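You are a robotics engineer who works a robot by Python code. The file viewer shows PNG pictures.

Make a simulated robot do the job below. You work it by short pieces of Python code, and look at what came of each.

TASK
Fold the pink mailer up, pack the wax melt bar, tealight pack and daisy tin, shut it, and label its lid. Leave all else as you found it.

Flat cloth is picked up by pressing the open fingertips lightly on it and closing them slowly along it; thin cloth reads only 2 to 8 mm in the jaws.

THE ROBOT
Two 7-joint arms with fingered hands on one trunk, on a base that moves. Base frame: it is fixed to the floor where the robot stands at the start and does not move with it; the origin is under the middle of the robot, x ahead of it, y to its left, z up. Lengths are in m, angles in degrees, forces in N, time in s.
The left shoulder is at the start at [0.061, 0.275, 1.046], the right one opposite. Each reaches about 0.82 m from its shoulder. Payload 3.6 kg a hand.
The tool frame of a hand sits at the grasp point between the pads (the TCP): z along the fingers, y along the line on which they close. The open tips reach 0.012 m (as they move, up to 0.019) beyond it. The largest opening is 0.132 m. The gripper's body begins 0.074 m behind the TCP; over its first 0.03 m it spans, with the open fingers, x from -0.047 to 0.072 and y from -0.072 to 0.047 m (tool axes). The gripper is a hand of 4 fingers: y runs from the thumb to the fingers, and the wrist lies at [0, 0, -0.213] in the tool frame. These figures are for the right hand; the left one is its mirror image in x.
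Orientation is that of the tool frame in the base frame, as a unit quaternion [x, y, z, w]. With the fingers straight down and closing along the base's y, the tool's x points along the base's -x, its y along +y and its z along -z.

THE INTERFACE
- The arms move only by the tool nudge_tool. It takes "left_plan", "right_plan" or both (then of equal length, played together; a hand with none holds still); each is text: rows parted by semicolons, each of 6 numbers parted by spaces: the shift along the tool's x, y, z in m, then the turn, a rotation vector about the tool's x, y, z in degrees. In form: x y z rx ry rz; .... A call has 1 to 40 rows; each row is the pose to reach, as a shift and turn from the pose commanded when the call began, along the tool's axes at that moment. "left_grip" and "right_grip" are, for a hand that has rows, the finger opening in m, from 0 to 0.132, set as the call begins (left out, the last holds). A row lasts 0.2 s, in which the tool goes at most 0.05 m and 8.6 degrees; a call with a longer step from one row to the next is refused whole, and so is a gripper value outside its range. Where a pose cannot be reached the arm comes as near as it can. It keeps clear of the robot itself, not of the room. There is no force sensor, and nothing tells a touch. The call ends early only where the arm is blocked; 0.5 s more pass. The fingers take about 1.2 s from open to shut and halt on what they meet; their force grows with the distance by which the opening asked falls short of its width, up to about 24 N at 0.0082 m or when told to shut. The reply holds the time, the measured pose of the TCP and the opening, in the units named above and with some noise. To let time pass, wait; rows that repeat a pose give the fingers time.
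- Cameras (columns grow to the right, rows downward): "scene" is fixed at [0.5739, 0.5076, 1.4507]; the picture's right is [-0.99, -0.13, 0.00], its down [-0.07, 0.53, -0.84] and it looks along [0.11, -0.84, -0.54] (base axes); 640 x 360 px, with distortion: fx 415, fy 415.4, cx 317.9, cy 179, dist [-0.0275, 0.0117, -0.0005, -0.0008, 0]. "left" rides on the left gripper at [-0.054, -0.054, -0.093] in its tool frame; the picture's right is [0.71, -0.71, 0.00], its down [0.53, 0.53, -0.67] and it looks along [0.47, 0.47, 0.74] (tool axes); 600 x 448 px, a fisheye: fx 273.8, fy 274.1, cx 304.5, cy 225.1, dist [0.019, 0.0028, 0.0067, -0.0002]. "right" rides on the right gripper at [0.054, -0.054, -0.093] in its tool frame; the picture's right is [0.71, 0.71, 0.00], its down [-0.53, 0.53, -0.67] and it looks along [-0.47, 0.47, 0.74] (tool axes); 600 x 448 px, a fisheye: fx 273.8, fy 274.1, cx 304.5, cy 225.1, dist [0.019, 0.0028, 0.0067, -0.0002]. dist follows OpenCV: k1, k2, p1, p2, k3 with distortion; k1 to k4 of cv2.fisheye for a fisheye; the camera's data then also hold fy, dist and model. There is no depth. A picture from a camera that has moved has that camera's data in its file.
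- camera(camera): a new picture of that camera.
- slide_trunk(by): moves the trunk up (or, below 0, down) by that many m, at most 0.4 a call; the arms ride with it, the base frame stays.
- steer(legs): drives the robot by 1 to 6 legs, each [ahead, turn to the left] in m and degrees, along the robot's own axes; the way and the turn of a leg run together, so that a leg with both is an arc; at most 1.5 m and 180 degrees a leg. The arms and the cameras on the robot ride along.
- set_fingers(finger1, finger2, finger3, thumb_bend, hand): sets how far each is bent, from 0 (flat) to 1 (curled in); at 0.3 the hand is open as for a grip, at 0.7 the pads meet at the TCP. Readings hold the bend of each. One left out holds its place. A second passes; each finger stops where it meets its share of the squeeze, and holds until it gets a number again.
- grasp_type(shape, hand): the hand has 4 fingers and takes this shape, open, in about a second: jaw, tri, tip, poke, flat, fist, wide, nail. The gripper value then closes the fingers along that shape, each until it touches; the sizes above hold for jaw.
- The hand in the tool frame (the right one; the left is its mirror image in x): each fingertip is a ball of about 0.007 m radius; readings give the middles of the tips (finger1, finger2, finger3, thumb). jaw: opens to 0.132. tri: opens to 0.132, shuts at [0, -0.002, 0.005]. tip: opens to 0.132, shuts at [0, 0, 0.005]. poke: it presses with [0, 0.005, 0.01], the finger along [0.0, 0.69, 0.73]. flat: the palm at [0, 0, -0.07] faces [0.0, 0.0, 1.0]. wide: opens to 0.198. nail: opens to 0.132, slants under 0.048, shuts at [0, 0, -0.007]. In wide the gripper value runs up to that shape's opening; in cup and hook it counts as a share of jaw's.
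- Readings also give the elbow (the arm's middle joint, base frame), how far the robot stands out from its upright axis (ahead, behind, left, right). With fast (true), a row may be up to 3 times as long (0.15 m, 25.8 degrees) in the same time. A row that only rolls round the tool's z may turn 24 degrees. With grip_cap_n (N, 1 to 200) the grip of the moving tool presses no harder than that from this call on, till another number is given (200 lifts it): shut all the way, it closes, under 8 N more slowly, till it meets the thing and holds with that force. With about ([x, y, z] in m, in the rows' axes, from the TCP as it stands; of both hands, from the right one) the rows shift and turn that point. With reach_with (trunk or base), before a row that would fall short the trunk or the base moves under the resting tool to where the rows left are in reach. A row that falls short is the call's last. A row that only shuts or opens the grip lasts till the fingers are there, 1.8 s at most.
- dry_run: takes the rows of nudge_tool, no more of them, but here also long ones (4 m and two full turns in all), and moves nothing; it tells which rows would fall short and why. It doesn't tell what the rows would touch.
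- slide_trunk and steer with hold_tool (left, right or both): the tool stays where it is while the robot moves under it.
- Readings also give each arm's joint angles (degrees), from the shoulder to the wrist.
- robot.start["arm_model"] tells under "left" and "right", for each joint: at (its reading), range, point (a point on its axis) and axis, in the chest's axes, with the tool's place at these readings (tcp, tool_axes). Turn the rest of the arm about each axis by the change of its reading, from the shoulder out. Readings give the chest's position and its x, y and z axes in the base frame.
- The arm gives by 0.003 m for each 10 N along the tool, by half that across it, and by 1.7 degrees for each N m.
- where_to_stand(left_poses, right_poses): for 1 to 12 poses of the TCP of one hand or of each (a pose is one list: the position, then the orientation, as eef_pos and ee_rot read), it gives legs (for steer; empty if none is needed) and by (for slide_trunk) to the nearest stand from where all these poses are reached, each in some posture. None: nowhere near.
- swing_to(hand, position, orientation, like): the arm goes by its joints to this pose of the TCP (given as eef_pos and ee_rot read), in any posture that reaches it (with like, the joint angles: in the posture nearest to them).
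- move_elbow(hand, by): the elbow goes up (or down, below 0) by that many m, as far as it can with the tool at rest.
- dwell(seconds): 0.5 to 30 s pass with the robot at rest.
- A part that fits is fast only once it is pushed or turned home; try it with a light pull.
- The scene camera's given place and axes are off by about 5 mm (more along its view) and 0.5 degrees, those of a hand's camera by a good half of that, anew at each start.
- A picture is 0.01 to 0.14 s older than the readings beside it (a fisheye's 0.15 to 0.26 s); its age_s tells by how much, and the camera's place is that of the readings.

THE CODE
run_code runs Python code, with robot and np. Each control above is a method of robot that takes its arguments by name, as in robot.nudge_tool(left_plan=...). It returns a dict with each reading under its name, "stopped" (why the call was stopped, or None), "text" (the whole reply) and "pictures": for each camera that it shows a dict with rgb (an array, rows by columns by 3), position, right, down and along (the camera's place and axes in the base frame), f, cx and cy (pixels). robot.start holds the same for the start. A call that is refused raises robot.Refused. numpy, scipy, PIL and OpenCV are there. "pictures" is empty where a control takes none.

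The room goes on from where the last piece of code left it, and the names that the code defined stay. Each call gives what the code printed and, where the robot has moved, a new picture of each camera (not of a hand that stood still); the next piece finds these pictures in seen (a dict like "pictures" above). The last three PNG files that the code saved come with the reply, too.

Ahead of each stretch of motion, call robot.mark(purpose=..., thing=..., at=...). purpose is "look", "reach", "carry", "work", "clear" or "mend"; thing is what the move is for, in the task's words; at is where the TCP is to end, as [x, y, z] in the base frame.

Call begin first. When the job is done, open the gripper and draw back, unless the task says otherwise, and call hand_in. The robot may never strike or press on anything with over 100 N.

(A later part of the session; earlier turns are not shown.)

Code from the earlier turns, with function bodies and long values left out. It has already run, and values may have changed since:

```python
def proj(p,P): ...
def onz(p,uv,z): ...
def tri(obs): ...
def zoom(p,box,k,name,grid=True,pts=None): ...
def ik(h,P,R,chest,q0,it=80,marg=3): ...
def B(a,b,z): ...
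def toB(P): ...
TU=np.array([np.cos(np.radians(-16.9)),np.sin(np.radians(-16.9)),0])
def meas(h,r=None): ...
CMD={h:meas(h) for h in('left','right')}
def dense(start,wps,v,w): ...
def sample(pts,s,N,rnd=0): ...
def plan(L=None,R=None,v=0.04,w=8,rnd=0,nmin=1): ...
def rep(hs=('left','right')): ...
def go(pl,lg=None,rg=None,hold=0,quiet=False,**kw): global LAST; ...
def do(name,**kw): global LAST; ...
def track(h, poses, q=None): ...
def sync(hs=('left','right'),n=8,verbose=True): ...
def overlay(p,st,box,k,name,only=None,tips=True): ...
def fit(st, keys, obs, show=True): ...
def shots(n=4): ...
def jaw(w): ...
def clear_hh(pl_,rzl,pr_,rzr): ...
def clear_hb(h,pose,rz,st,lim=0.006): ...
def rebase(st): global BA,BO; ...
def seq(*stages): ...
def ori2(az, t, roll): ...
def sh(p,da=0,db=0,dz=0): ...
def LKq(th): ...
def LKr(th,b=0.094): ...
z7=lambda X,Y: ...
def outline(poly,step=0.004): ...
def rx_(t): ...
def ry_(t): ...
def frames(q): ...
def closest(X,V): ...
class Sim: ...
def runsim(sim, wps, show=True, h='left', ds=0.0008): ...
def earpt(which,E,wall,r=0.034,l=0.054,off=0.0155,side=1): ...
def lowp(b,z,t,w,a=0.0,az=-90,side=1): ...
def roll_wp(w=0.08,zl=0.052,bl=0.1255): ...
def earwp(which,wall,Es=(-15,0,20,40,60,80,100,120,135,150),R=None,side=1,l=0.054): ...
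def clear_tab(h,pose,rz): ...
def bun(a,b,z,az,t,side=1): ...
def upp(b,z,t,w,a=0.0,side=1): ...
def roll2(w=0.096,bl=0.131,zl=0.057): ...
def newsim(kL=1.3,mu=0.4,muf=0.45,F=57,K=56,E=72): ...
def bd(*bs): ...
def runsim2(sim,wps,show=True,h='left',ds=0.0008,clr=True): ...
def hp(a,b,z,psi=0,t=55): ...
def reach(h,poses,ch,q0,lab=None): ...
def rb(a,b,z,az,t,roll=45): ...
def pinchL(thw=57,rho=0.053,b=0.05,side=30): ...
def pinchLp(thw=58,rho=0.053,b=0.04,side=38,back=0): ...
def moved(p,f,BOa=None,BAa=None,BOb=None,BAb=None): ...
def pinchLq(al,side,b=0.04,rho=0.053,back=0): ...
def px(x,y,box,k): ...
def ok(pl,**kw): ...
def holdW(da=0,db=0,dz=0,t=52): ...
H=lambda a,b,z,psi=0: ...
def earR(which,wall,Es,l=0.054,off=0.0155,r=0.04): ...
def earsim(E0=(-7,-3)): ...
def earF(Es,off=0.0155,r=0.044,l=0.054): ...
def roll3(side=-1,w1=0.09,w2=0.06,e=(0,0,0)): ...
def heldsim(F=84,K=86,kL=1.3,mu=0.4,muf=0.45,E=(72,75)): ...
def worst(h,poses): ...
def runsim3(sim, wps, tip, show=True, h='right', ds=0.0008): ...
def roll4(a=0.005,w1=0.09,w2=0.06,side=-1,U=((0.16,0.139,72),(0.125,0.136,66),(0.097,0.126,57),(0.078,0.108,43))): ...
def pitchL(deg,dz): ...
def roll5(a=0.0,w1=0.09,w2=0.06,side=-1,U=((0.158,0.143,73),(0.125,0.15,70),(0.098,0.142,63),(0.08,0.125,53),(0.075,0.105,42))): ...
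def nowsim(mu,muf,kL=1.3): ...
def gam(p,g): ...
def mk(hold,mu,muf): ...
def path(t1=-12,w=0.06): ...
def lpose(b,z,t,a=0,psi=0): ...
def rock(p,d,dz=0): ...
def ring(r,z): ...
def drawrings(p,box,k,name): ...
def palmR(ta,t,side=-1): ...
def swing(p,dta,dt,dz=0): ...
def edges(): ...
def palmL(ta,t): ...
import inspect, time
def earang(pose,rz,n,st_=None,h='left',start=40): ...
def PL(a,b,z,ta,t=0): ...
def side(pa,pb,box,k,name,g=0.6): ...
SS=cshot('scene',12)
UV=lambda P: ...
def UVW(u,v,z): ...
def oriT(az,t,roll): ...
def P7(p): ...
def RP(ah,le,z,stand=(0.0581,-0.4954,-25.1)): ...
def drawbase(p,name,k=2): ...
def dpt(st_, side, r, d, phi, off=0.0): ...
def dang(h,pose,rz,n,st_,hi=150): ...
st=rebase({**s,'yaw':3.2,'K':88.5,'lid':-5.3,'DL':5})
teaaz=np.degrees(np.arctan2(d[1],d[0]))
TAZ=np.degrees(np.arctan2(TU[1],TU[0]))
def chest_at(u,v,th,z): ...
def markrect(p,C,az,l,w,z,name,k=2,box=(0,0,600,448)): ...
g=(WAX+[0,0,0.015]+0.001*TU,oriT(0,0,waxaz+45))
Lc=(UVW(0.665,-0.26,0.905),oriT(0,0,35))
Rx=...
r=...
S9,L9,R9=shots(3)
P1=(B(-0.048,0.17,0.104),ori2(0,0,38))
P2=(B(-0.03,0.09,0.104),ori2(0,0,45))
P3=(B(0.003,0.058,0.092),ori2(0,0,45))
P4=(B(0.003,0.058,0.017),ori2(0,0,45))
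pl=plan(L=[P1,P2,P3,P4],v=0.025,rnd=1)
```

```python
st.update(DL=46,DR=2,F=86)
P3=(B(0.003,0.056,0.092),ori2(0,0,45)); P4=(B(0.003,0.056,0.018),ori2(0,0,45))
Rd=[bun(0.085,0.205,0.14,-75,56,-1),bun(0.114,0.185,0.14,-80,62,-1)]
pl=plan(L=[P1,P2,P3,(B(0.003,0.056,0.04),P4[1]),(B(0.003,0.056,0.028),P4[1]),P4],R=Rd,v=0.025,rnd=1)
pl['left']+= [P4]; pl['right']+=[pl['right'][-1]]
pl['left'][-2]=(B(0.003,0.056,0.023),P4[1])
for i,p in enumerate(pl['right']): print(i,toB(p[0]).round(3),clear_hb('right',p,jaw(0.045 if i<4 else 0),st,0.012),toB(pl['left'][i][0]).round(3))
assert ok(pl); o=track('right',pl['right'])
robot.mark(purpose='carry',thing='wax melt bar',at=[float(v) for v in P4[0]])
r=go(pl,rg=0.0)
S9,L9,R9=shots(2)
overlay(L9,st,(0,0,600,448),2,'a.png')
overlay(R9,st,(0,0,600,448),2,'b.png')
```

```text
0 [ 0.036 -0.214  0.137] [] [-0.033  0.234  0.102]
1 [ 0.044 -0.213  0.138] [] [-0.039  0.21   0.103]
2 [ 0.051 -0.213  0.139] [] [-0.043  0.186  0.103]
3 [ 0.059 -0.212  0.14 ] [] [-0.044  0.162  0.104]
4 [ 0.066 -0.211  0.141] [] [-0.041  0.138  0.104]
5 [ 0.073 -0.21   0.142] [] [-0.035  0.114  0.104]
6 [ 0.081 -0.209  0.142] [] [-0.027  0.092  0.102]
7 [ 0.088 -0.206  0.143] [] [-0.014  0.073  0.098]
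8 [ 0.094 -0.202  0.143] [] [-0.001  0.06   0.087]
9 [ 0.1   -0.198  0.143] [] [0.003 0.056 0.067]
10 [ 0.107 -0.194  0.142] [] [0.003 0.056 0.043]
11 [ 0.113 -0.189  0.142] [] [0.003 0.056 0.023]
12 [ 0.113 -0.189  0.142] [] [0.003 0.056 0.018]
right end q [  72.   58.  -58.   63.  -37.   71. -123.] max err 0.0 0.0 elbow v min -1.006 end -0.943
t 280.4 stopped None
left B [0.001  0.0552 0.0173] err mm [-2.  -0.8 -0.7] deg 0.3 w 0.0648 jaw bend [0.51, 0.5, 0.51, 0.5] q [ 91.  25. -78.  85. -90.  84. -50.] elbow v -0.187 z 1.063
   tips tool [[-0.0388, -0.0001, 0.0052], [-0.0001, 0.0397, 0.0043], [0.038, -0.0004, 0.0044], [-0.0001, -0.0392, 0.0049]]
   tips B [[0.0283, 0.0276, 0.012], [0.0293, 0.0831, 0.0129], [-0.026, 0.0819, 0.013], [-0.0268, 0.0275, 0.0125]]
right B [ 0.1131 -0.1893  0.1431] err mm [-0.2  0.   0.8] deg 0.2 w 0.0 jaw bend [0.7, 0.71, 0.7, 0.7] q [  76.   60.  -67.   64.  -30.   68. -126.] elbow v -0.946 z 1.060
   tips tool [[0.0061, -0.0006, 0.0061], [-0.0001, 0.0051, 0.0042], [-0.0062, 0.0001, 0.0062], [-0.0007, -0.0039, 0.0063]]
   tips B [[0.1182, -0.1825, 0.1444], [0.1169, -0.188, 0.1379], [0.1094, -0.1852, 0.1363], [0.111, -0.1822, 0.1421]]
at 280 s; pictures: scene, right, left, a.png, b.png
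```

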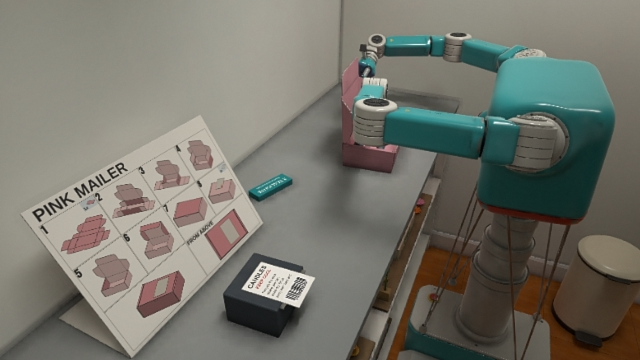

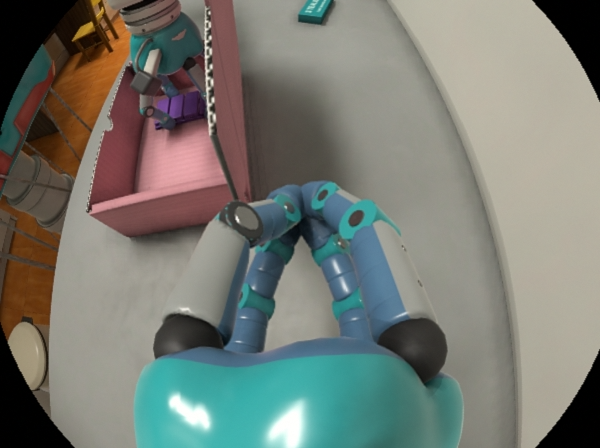

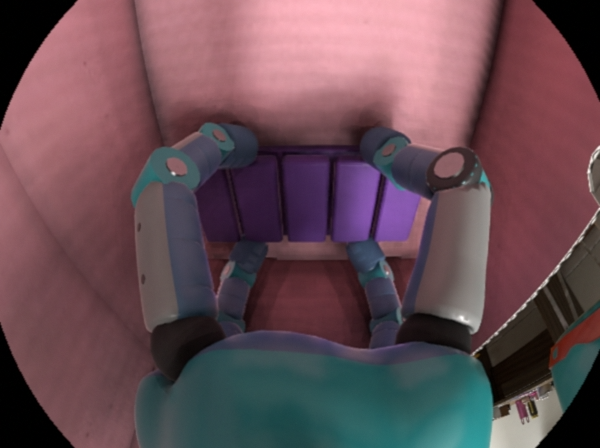

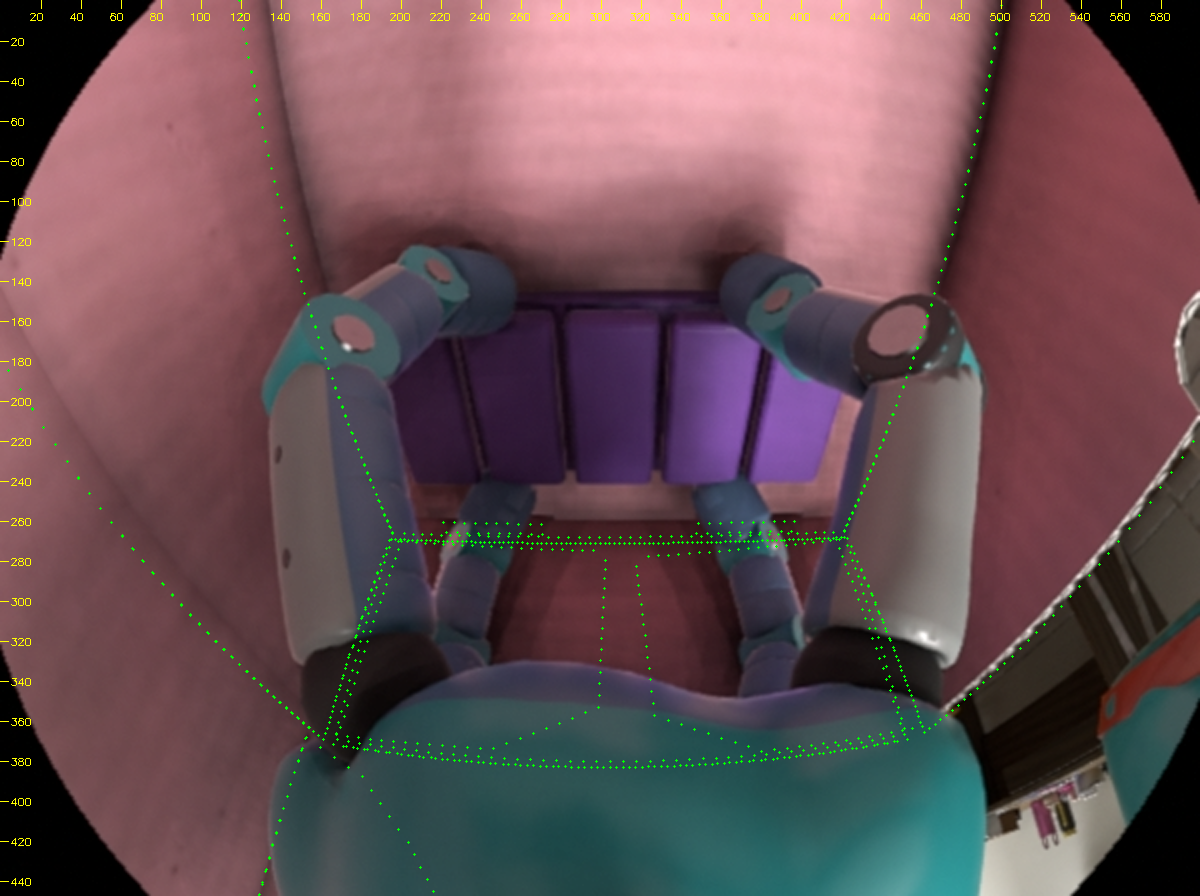

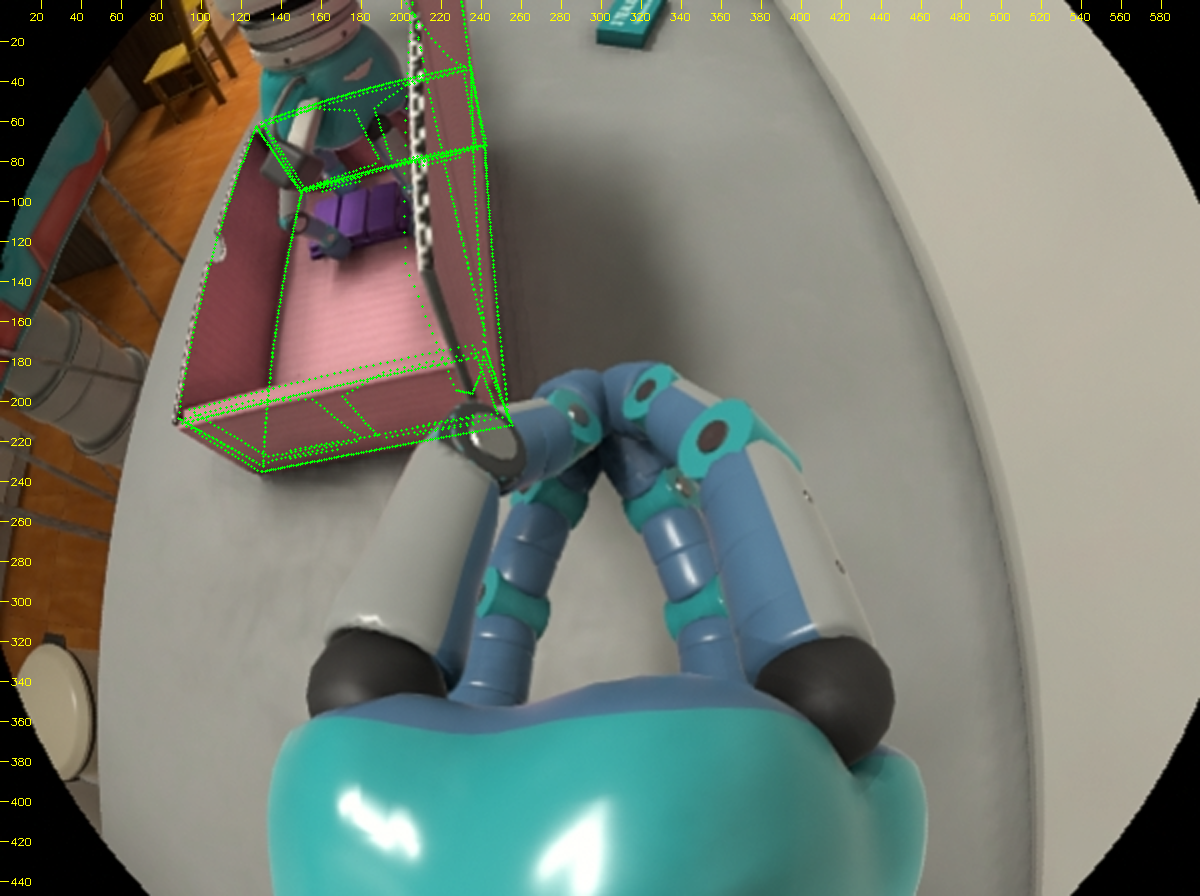

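```python
r=go(plan(L=[(B(0.003,0.055,0.0155),P4[1])]),quiet=True)
robot.mark(purpose='work',thing='pink mailer: hold it and crease the right dust flap',at=[float(v) for v in B(0.035,-0.116,0.148)])
r=go(plan(L=[(B(0.003,0.055,0.0095),P4[1])],nmin=2),lg=0.078,grip_cap_n=200)
sR={**st,'K':88,'lid':-2}
arc=[bun(a_,-b_,z_,az,63,-1) for (a_,b_,z_),az in[(dpt(sR,-1,0.068,0.047,ph,o),az) for ph,o,az in((0,0.026,-82),(25,0.017,-82),(45,0.014,-81),(65,0.013,-80),(80,0.012,-79),(92,0.012,-78))]]
pl=plan(R=arc,v=0.014,w=8,rnd=1)
for i,p in enumerate(pl['right']): print(i,toB(p[0]).round(3),dang('right',p,jaw(0),'DR',sR),clear_hh(CMD['left'],jaw(0.078),p,jaw(0)))
assert ok(pl)
r=go(pl)
S9,L9,R9=shots(2)
overlay(R9,{**st,'DR':92},(0,0,600,448),2,'a.png')
overlay(S9,{**st,'DR':92},(310,40,450,200),6,'b.png')
```

```text
t 282.0 stopped None
left B [0.0014 0.0546 0.0143] err mm [-1.6 -0.4  4.8] deg 0.2 w 0.0749 jaw bend [0.48, 0.48, 0.48, 0.46] q [ 91.  24. -79.  85. -91.  84. -50.] elbow v -0.190 z 1.059
   tips tool [[-0.0418, 0.0001, 0.0049], [0.0, 0.044, 0.0045], [0.0437, 0.0002, 0.0048], [0.0, -0.0449, 0.0057]]
   tips B [[0.031, 0.025, 0.0094], [0.0327, 0.0855, 0.0098], [-0.0292, 0.0857, 0.0095], [-0.0304, 0.0229, 0.0086]]
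0 [ 0.111 -0.177  0.142] (-12, 'thd') (0.1542, 'cam', 'thd')
1 [ 0.108 -0.165  0.142] (4, 'thm') (0.1433, 'cam', 'thd')
2 [ 0.101 -0.158  0.142] (13, 'thm') (0.134, 'cam', 'thd')
3 [ 0.091 -0.157  0.142] (22, 'thm') (0.1269, 'cam', 'thd')
4 [ 0.078 -0.157  0.143] (32, 'thm') (0.1207, 'cam', 'thd')
5 [ 0.066 -0.154  0.144] (43, 'thm') (0.113, 'cam', 'thd')
6 [ 0.055 -0.148  0.145] (54, 'thm') (0.1039, 'cam', 'thd')
7 [ 0.046 -0.14   0.146] (67, 'thd') (0.0936, 'cam', 'thd')
8 [ 0.038 -0.13   0.146] (81, 'thd') (0.0825, 'cam', 'thd')
9 [ 0.033 -0.119  0.146] (94, 'thd') (0.071, 'cam', 'thd')
t 284.5 stopped None
right B [ 0.0307 -0.1213  0.1476] err mm [-2.5 -2.6  1.1] deg 0.2 w 0.0 jaw bend [0.7, 0.71, 0.7, 0.7] q [  72.   72.  -68.   99.  -32.   45. -115.] elbow v -0.992 z 1.076
   tips tool [[0.0061, -0.0006, 0.0061], [-0.0001, 0.0051, 0.0042], [-0.0059, -0.0004, 0.0074], [-0.0007, -0.0039, 0.0063]]
   tips B [[0.0361, -0.1147, 0.1491], [0.0346, -0.12, 0.1424], [0.0274, -0.1156, 0.1408], [0.0289, -0.1141, 0.1468]]
at 284 s; pictures: scene, right, left, a.png, b.png
```

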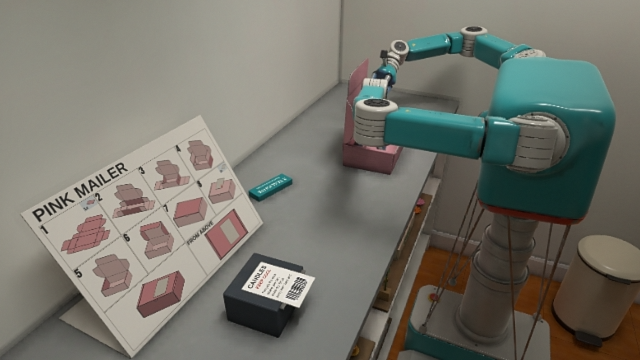

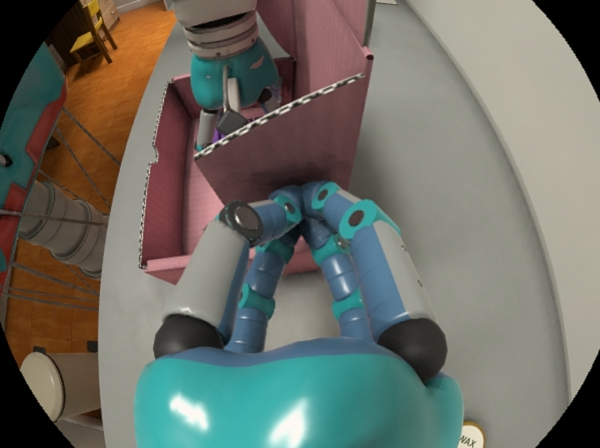

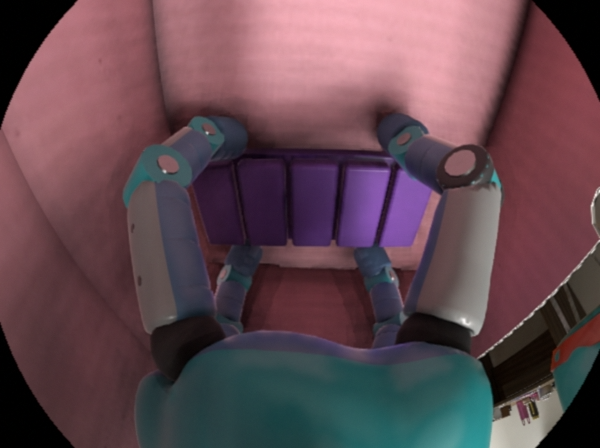

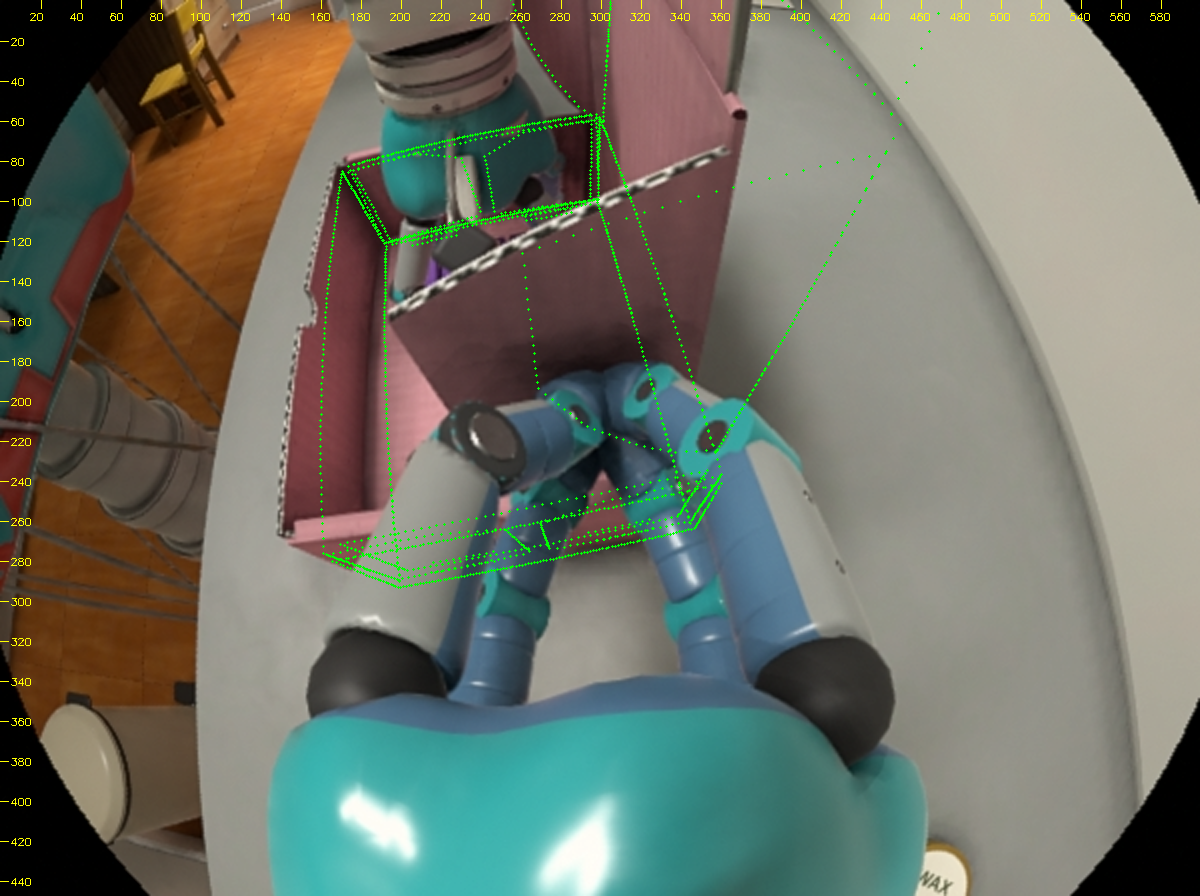

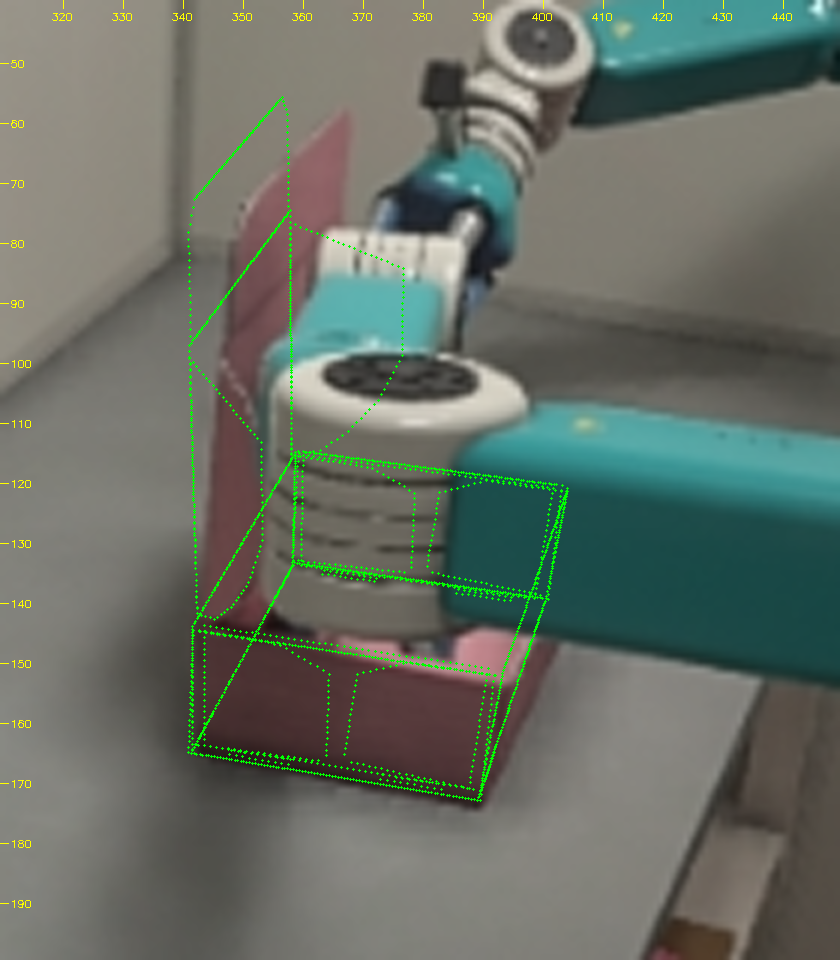

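```python
TIN=UVW(0.900,-0.826,0.801)
robot.mark(purpose='reach',thing='daisy tin',at=[float(v) for v in TIN+[0,0,0.015]])
c=CMD['right']
preT=(TIN+[0,0,0.075]-0.01*TU,oriT(-8,5,-45))
wp=[sh(c,0.012,0.002,0),sh(c,0.028,-0.002,0),sh(c,0.032,-0.03,0.002),sh(c,0.036,-0.075,0.004),preT]
pl=seq(dict(R=wp[:3],v=0.012,rnd=1),dict(R=wp[3:],v=0.035,rnd=1))
for i,p in enumerate(pl['right']): print(i,toB(p[0]).round(3),clear_hb('right',p,jaw(0.0 if i<7 else 0.09),{**st,'DR':46}))
assert ok(pl); o=track('right',pl['right'])
r=go({'right':pl['right'][:6]},quiet=True)
r=go({'right':pl['right'][6:]},rg=0.09)
S9,L9,R9=shots(3)
overlay(L9,st,(0,0,600,448),2,'a.png')
overlay(S9,{**st,'DR':46},(310,40,450,200),6,'b.png')
zoom(R9,(200,60,400,260),4,'c.png')
```

```text
0 [ 0.044 -0.118  0.146] ['DR-f1m -8', 'DR-f2d -8']
1 [ 0.054 -0.12   0.147] ['DR-f1d -7', 'DR-f2d -8', 'DR-f3m -2', 'DR-thp 5']
2 [ 0.061 -0.127  0.147] ['DR-f1d -7', 'DR-f2d -4', 'DR-f3m -9', 'DR-thp -3']
3 [ 0.064 -0.137  0.148] ['DR-f1d 3', 'DR-f2d 5', 'DR-f3d -3', 'DR-thm -9']
4 [ 0.065 -0.149  0.148] ['DR-thm -0']
5 [ 0.069 -0.178  0.148] []
6 [ 0.074 -0.201  0.144] []
7 [ 0.082 -0.219  0.136] []
8 [ 0.089 -0.234  0.128] []
9 [ 0.097 -0.25   0.119] []
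10 [ 0.105 -0.265  0.11 ] []
11 [ 0.112 -0.281  0.101] []
12 [ 0.12  -0.296  0.093] []
13 [ 0.128 -0.311  0.084] []
14 [ 0.135 -0.327  0.075] []
right end q [  91.   52.  -85.   54.  -80.   81. -115.] max err 0.0 0.0 elbow v min -0.984 end -0.893
t 288.5 stopped None
right B [ 0.1349 -0.3269  0.076 ] err mm [-0.3  0.1  1. ] deg 0.2 w 0.0886 jaw bend [0.43, 0.43, 0.43, 0.44] q [  95.   53.  -93.   55.  -74.   77. -115.] elbow v -0.892 z 1.123
   tips tool [[0.0508, -0.0002, 0.0057], [-0.0004, 0.0508, 0.0062], [-0.051, 0.0006, 0.0058], [0.0001, -0.0525, 0.0055]]
   tips B [[0.1747, -0.2949, 0.0732], [0.1669, -0.3667, 0.0733], [0.0962, -0.3595, 0.0674], [0.1027, -0.2861, 0.0669]]
at 288 s; pictures: scene, right, a.png, b.png, c.png
```

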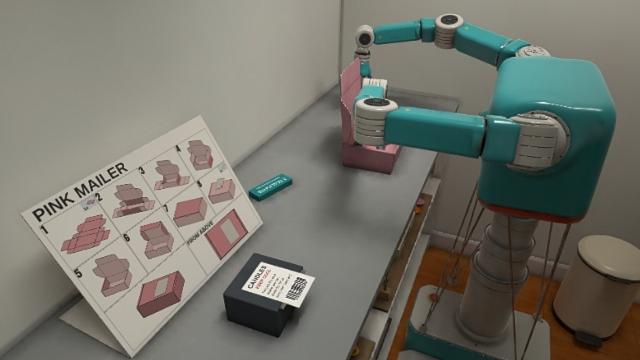

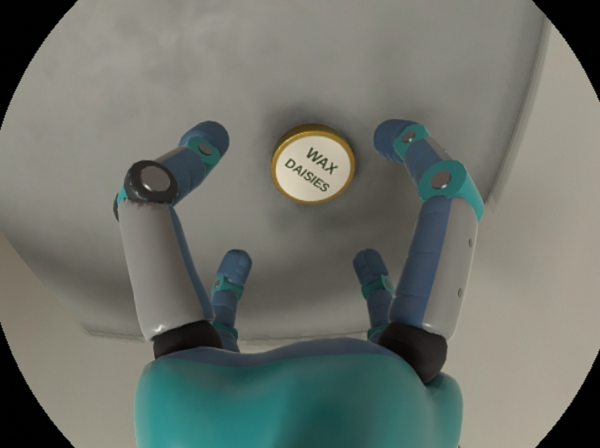

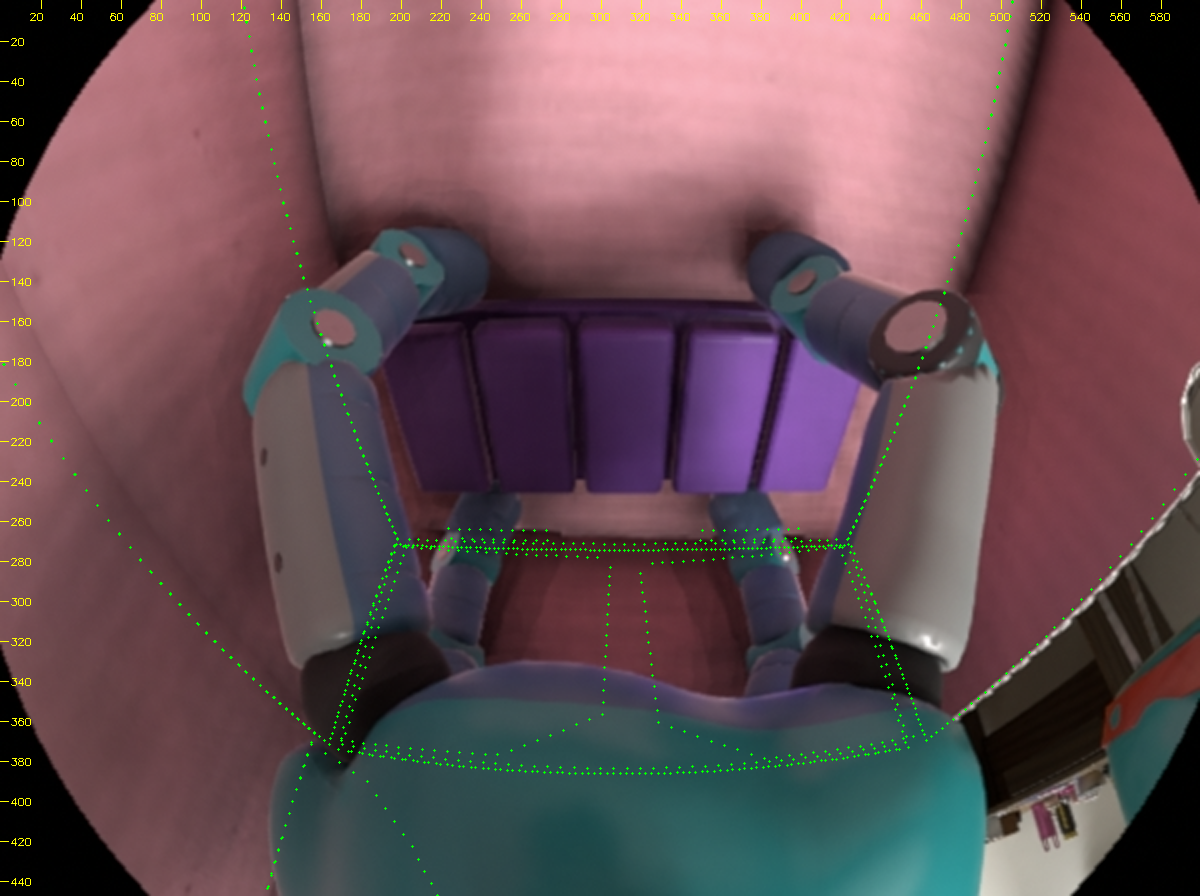

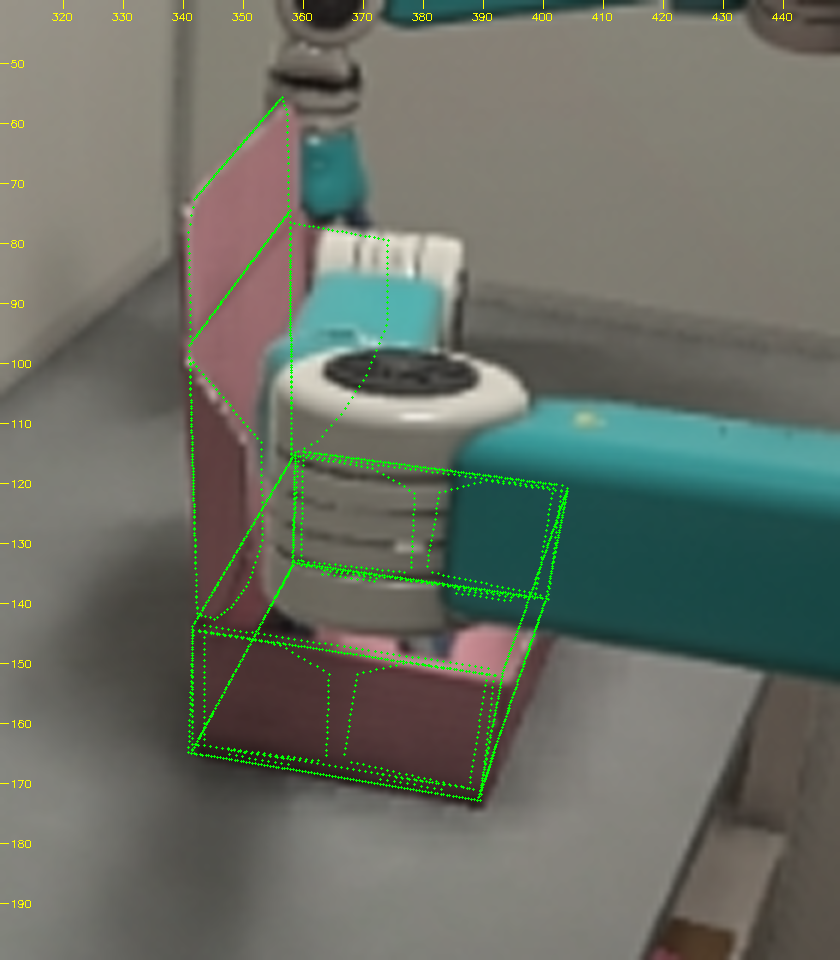

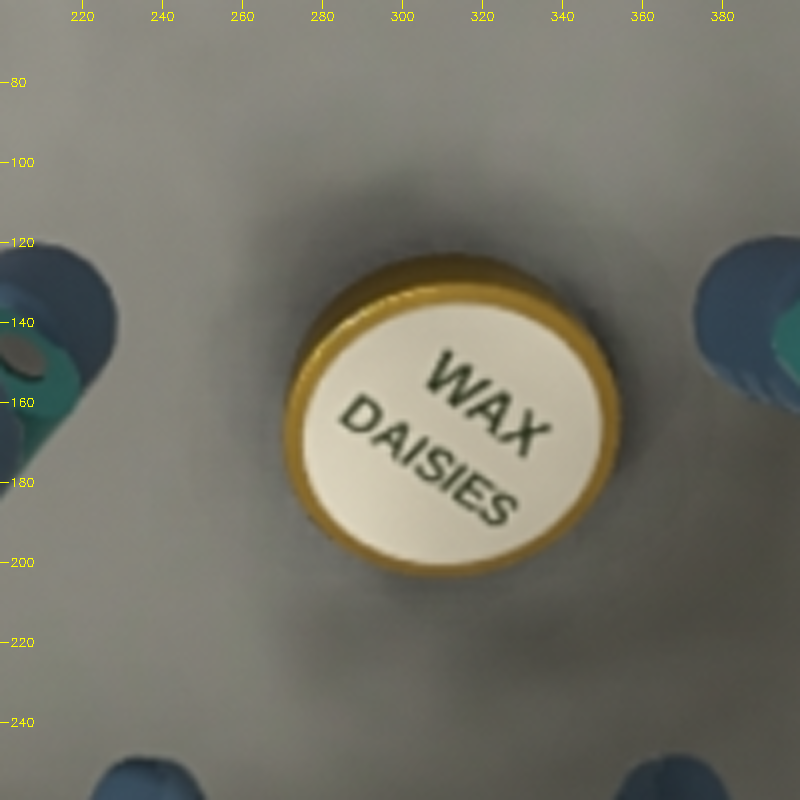

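```python
X,res=tri([(R9,(312.5,167.6)),(SS,(353.6,104.9))]); print(UV(X),res)
rim=[(270.5,166),(354.5,166),(312,130.5),(312,203.5)]
for z in (0.815,0.819): U=UV(onz(R9,rim,z)); print(z,U.mean(0),np.linalg.norm(U[0]-U[1]),np.linalg.norm(U[2]-U[3]))
print('foot',UV(onz(R9,[(312,123)],0.802)),UV(onz(R9,[(312,130.5)],0.817)))
TEA0=UVW(0.9150,-0.1876,0.801)
preL=(TEA0+[0,0,0.05]-0.008*TU,oriT(0,6,teaaz-45))
robot.mark(purpose='reach',thing='tealight pack',at=[float(v) for v in TEA0+[0,0,0.015]])
wp=[(B(0.0,0.054,0.06),ori2(0,0,45)),(B(-0.02,0.06,0.102),ori2(0,0,45)),(B(-0.045,0.15,0.106),ori2(0,0,42)),(B(-0.01,0.235,0.10),ori2(0,2,37)),(B(0.10,0.29,0.085),ori2(-5,6,28)),preL]
pl=plan(L=wp,v=0.035,rnd=1)
for i,p in enumerate(pl['left']): print(i,toB(p[0]).round(3),clear_hb('left',p,jaw(0.076 if i<4 else 0.09),{**st,'DL':42},0.008))
assert ok(pl); o=track('left',pl['left'])
r=go({'left':pl['left'][:3]})
S9,L9,R9=shots(2)
overlay(L9,st,(0,0,600,448),2,'a.png')
```

```text
[[ 0.9017 -0.8344  0.815 ]] [0.0007092025156416917, 0.0007092025156417423]
0.815 [ 0.901125 -0.83465   0.815   ] 0.056469460773058575 0.05700429808356564
0.819 [ 0.900625 -0.832325  0.819   ] 0.05506142025048021 0.05550441423886932
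foot [[ 0.9018 -0.8078  0.802 ]] [[ 0.9001 -0.807   0.817 ]]
0 [-0.     0.055  0.042] ['SL-f2m 6', 'SL-f3m 6', 'IL-f2m 5', 'IL-f3m 5']
1 [-0.008  0.057  0.073] []
2 [-0.019  0.069  0.096] []
3 [-0.03   0.094  0.104] []
4 [-0.037  0.126  0.105] []
5 [-0.038  0.158  0.105] []
6 [-0.029  0.189  0.103] []
7 [-0.014  0.218  0.101] []
8 [0.007 0.24  0.098] []
9 [0.034 0.257 0.094] []
10 [0.064 0.272 0.09 ] []
11 [0.094 0.285 0.085] []
12 [0.125 0.293 0.078] []
13 [0.156 0.298 0.069] []
14 [0.188 0.302 0.059] []
15 [0.22  0.306 0.05 ] []
left end q [  91.   43.  -86.   52.  -81.   77. -128.] max err 0.0 0.0 elbow v min -0.185 end -0.089
t 289.5 stopped None
left B [-0.021   0.0663  0.0955] err mm [-1.5 -2.5 -0. ] deg 0.2 w 0.0789 jaw bend [0.46, 0.46, 0.46, 0.46] q [ 96.  30. -73.  93. -84.  90. -46.] elbow v -0.169 z 1.107
   tips tool [[-0.0447, 0.0001, 0.0056], [0.0, 0.0466, 0.0056], [0.0465, -0.0003, 0.005], [-0.0001, -0.046, 0.0054]]
   tips B [[0.0106, 0.0346, 0.0899], [0.0121, 0.0991, 0.0898], [-0.054, 0.099, 0.0905], [-0.0535, 0.0337, 0.0902]]
at 289 s; pictures: scene, left, a.png
```

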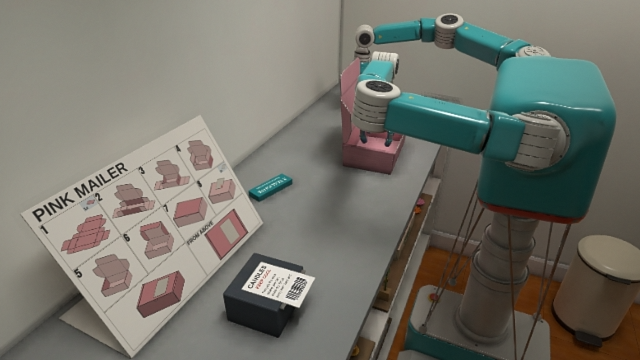

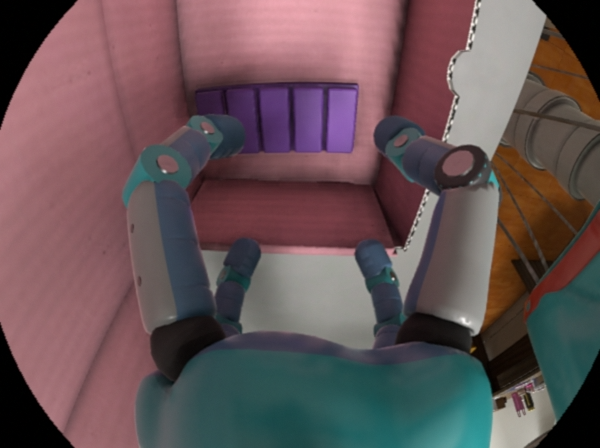

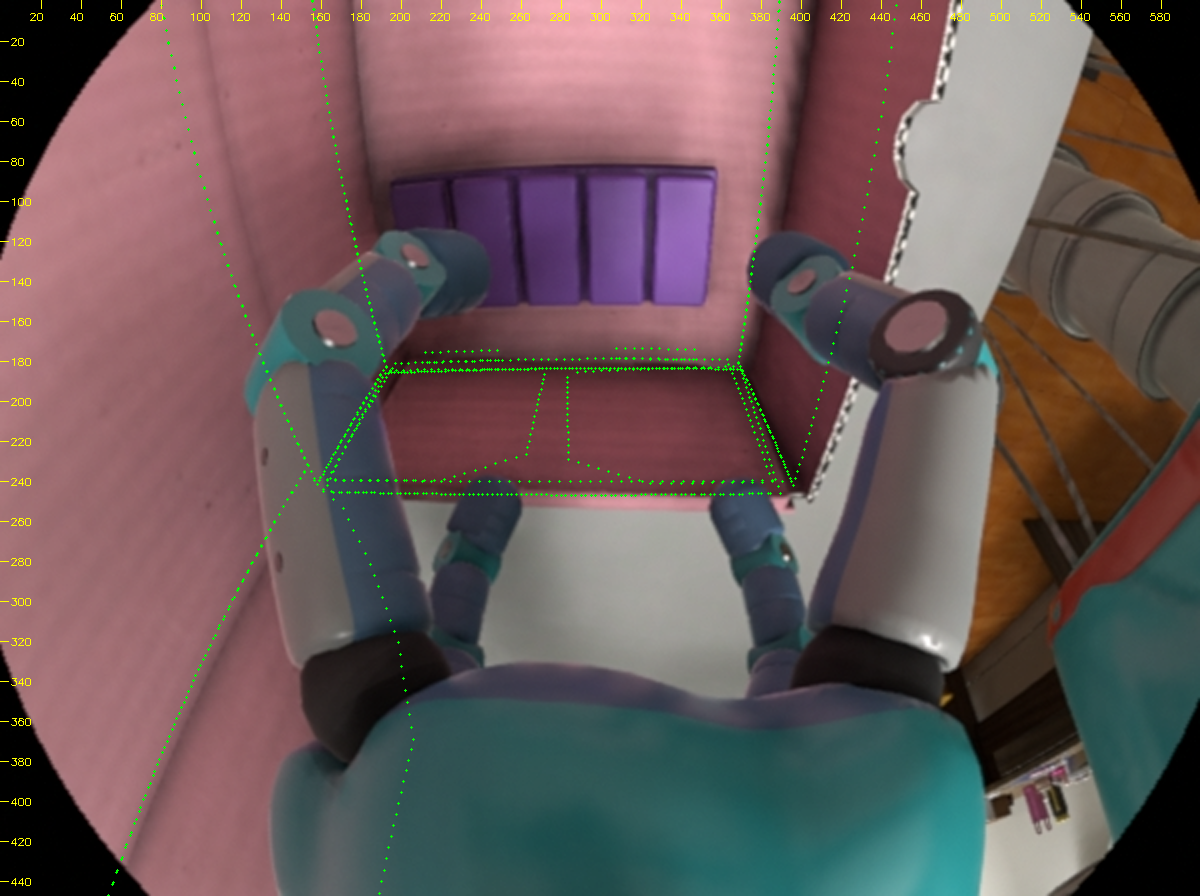

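```python
ln=lambda a:((a,0.1),(a,-0.1))
obs=[(L9,'base',0.0735,0.1095,(202,180)),(L9,'base',-0.0735,0.1095,(372,184)),(L9,'base',*ln(0.0735),(177,10)),(L9,'base',*ln(-0.0735),(403,10)),
(L9,'F',*ln(-0.1453),(477,5)),(L9,'F',*ln(-0.1453),(450,125)),(L9,'F',-0.1453,0.1128,(404,248)),(L9,'K',*ln(0.1453),(103,20)),(L9,'K',*ln(0.1453),(120,130)),(L9,'OL',*((0.07,0.1872),(-0.07,0.1872)),(300,253)),
(S9,'T',0.355,0.094,(341,74)),(S9,'T',0.355,-0.094,(359,56.5))]
s=fit(st,['a','b','yaw','K','F','lid'],obs)
st=rebase(s); st.update(DL=42,DR=44)
Wb=toB(onz(L9,[(196,90),(357,88),(353,151),(240,152)],0.8155)); print(Wb.round(4))
TIN=UVW(0.9012,-0.8335,0.801)
gT=(TIN+[0,0,0.016],oriT(-8,3,-45))
rest=pl['left'][3:]
plR=sample(*dense(CMD['right'],[(gT[0]+[0,0,0.024],gT[1])],0.04,8),len(rest))
pl={'left':rest,'right':plR}
assert ok(pl)
r=go(pl,lg=0.09)
time.sleep(0.3)
S9,L9,R9=shots(2)
markrect(L9,TEA0,teaaz,0.124,0.043,0.816,'a.png')
def markcirc(p,C,r_,z,name):
    pts=proj(p,np.array([[C[0]+r_*np.cos(a),C[1]+r_*np.sin(a),z] for a in np.linspace(0,6.28,24)])); zoom(p,(150,60,450,330),3,name,pts=pts)
markcirc(R9,TIN,0.028,0.816,'b.png')
```

```text
{'a': -0.0107, 'b': 0.0041, 'yaw': -2.5, 'K': 85.8, 'F': 84.2, 'lid': -0.7} res [2.9 2.4 2.  2.2 0.3 0.9 2.1 2.7 2.8 1.  0.5 0.9]
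[[ 0.0588  0.0303  0.0145]
 [-0.0453  0.0282  0.0145]
 [-0.0484  0.0738  0.0145]
 [ 0.0321  0.0775  0.0145]]
t 292.6 stopped None
left B [0.2178 0.3109 0.049 ] err mm [ 0.9 -0.7 -1. ] deg 0.3 w 0.089 jaw bend [0.43, 0.43, 0.43, 0.43] q [  86.   42.  -73.   51.  -91.   84. -128.] elbow v -0.086 z 1.071
   tips tool [[-0.0512, 0.0, 0.006], [-0.0005, 0.051, 0.0056], [0.0507, -0.0001, 0.0051], [0.0003, -0.052, 0.0047]]
   tips B [[0.2378, 0.2636, 0.0451], [0.2655, 0.3299, 0.0481], [0.199, 0.3577, 0.0418], [0.1703, 0.2914, 0.0396]]
right B [ 0.17   -0.3334  0.0394] err mm [-0.8 -0.8 -0.6] deg 0.3 w 0.0886 jaw bend [0.43, 0.43, 0.43, 0.44] q [  91.   47.  -93.   44.  -73.   78. -122.] elbow v -0.869 z 1.091
   tips tool [[0.0508, -0.0002, 0.0057], [-0.0004, 0.0508, 0.0062], [-0.051, 0.0006, 0.0058], [0.0001, -0.0525, 0.0055]]
   tips B [[0.2083, -0.2998, 0.0355], [0.2035, -0.3719, 0.0352], [0.1324, -0.3675, 0.0318], [0.1358, -0.2939, 0.0318]]
at 293 s; pictures: scene, right, left, a.png, b.png
```

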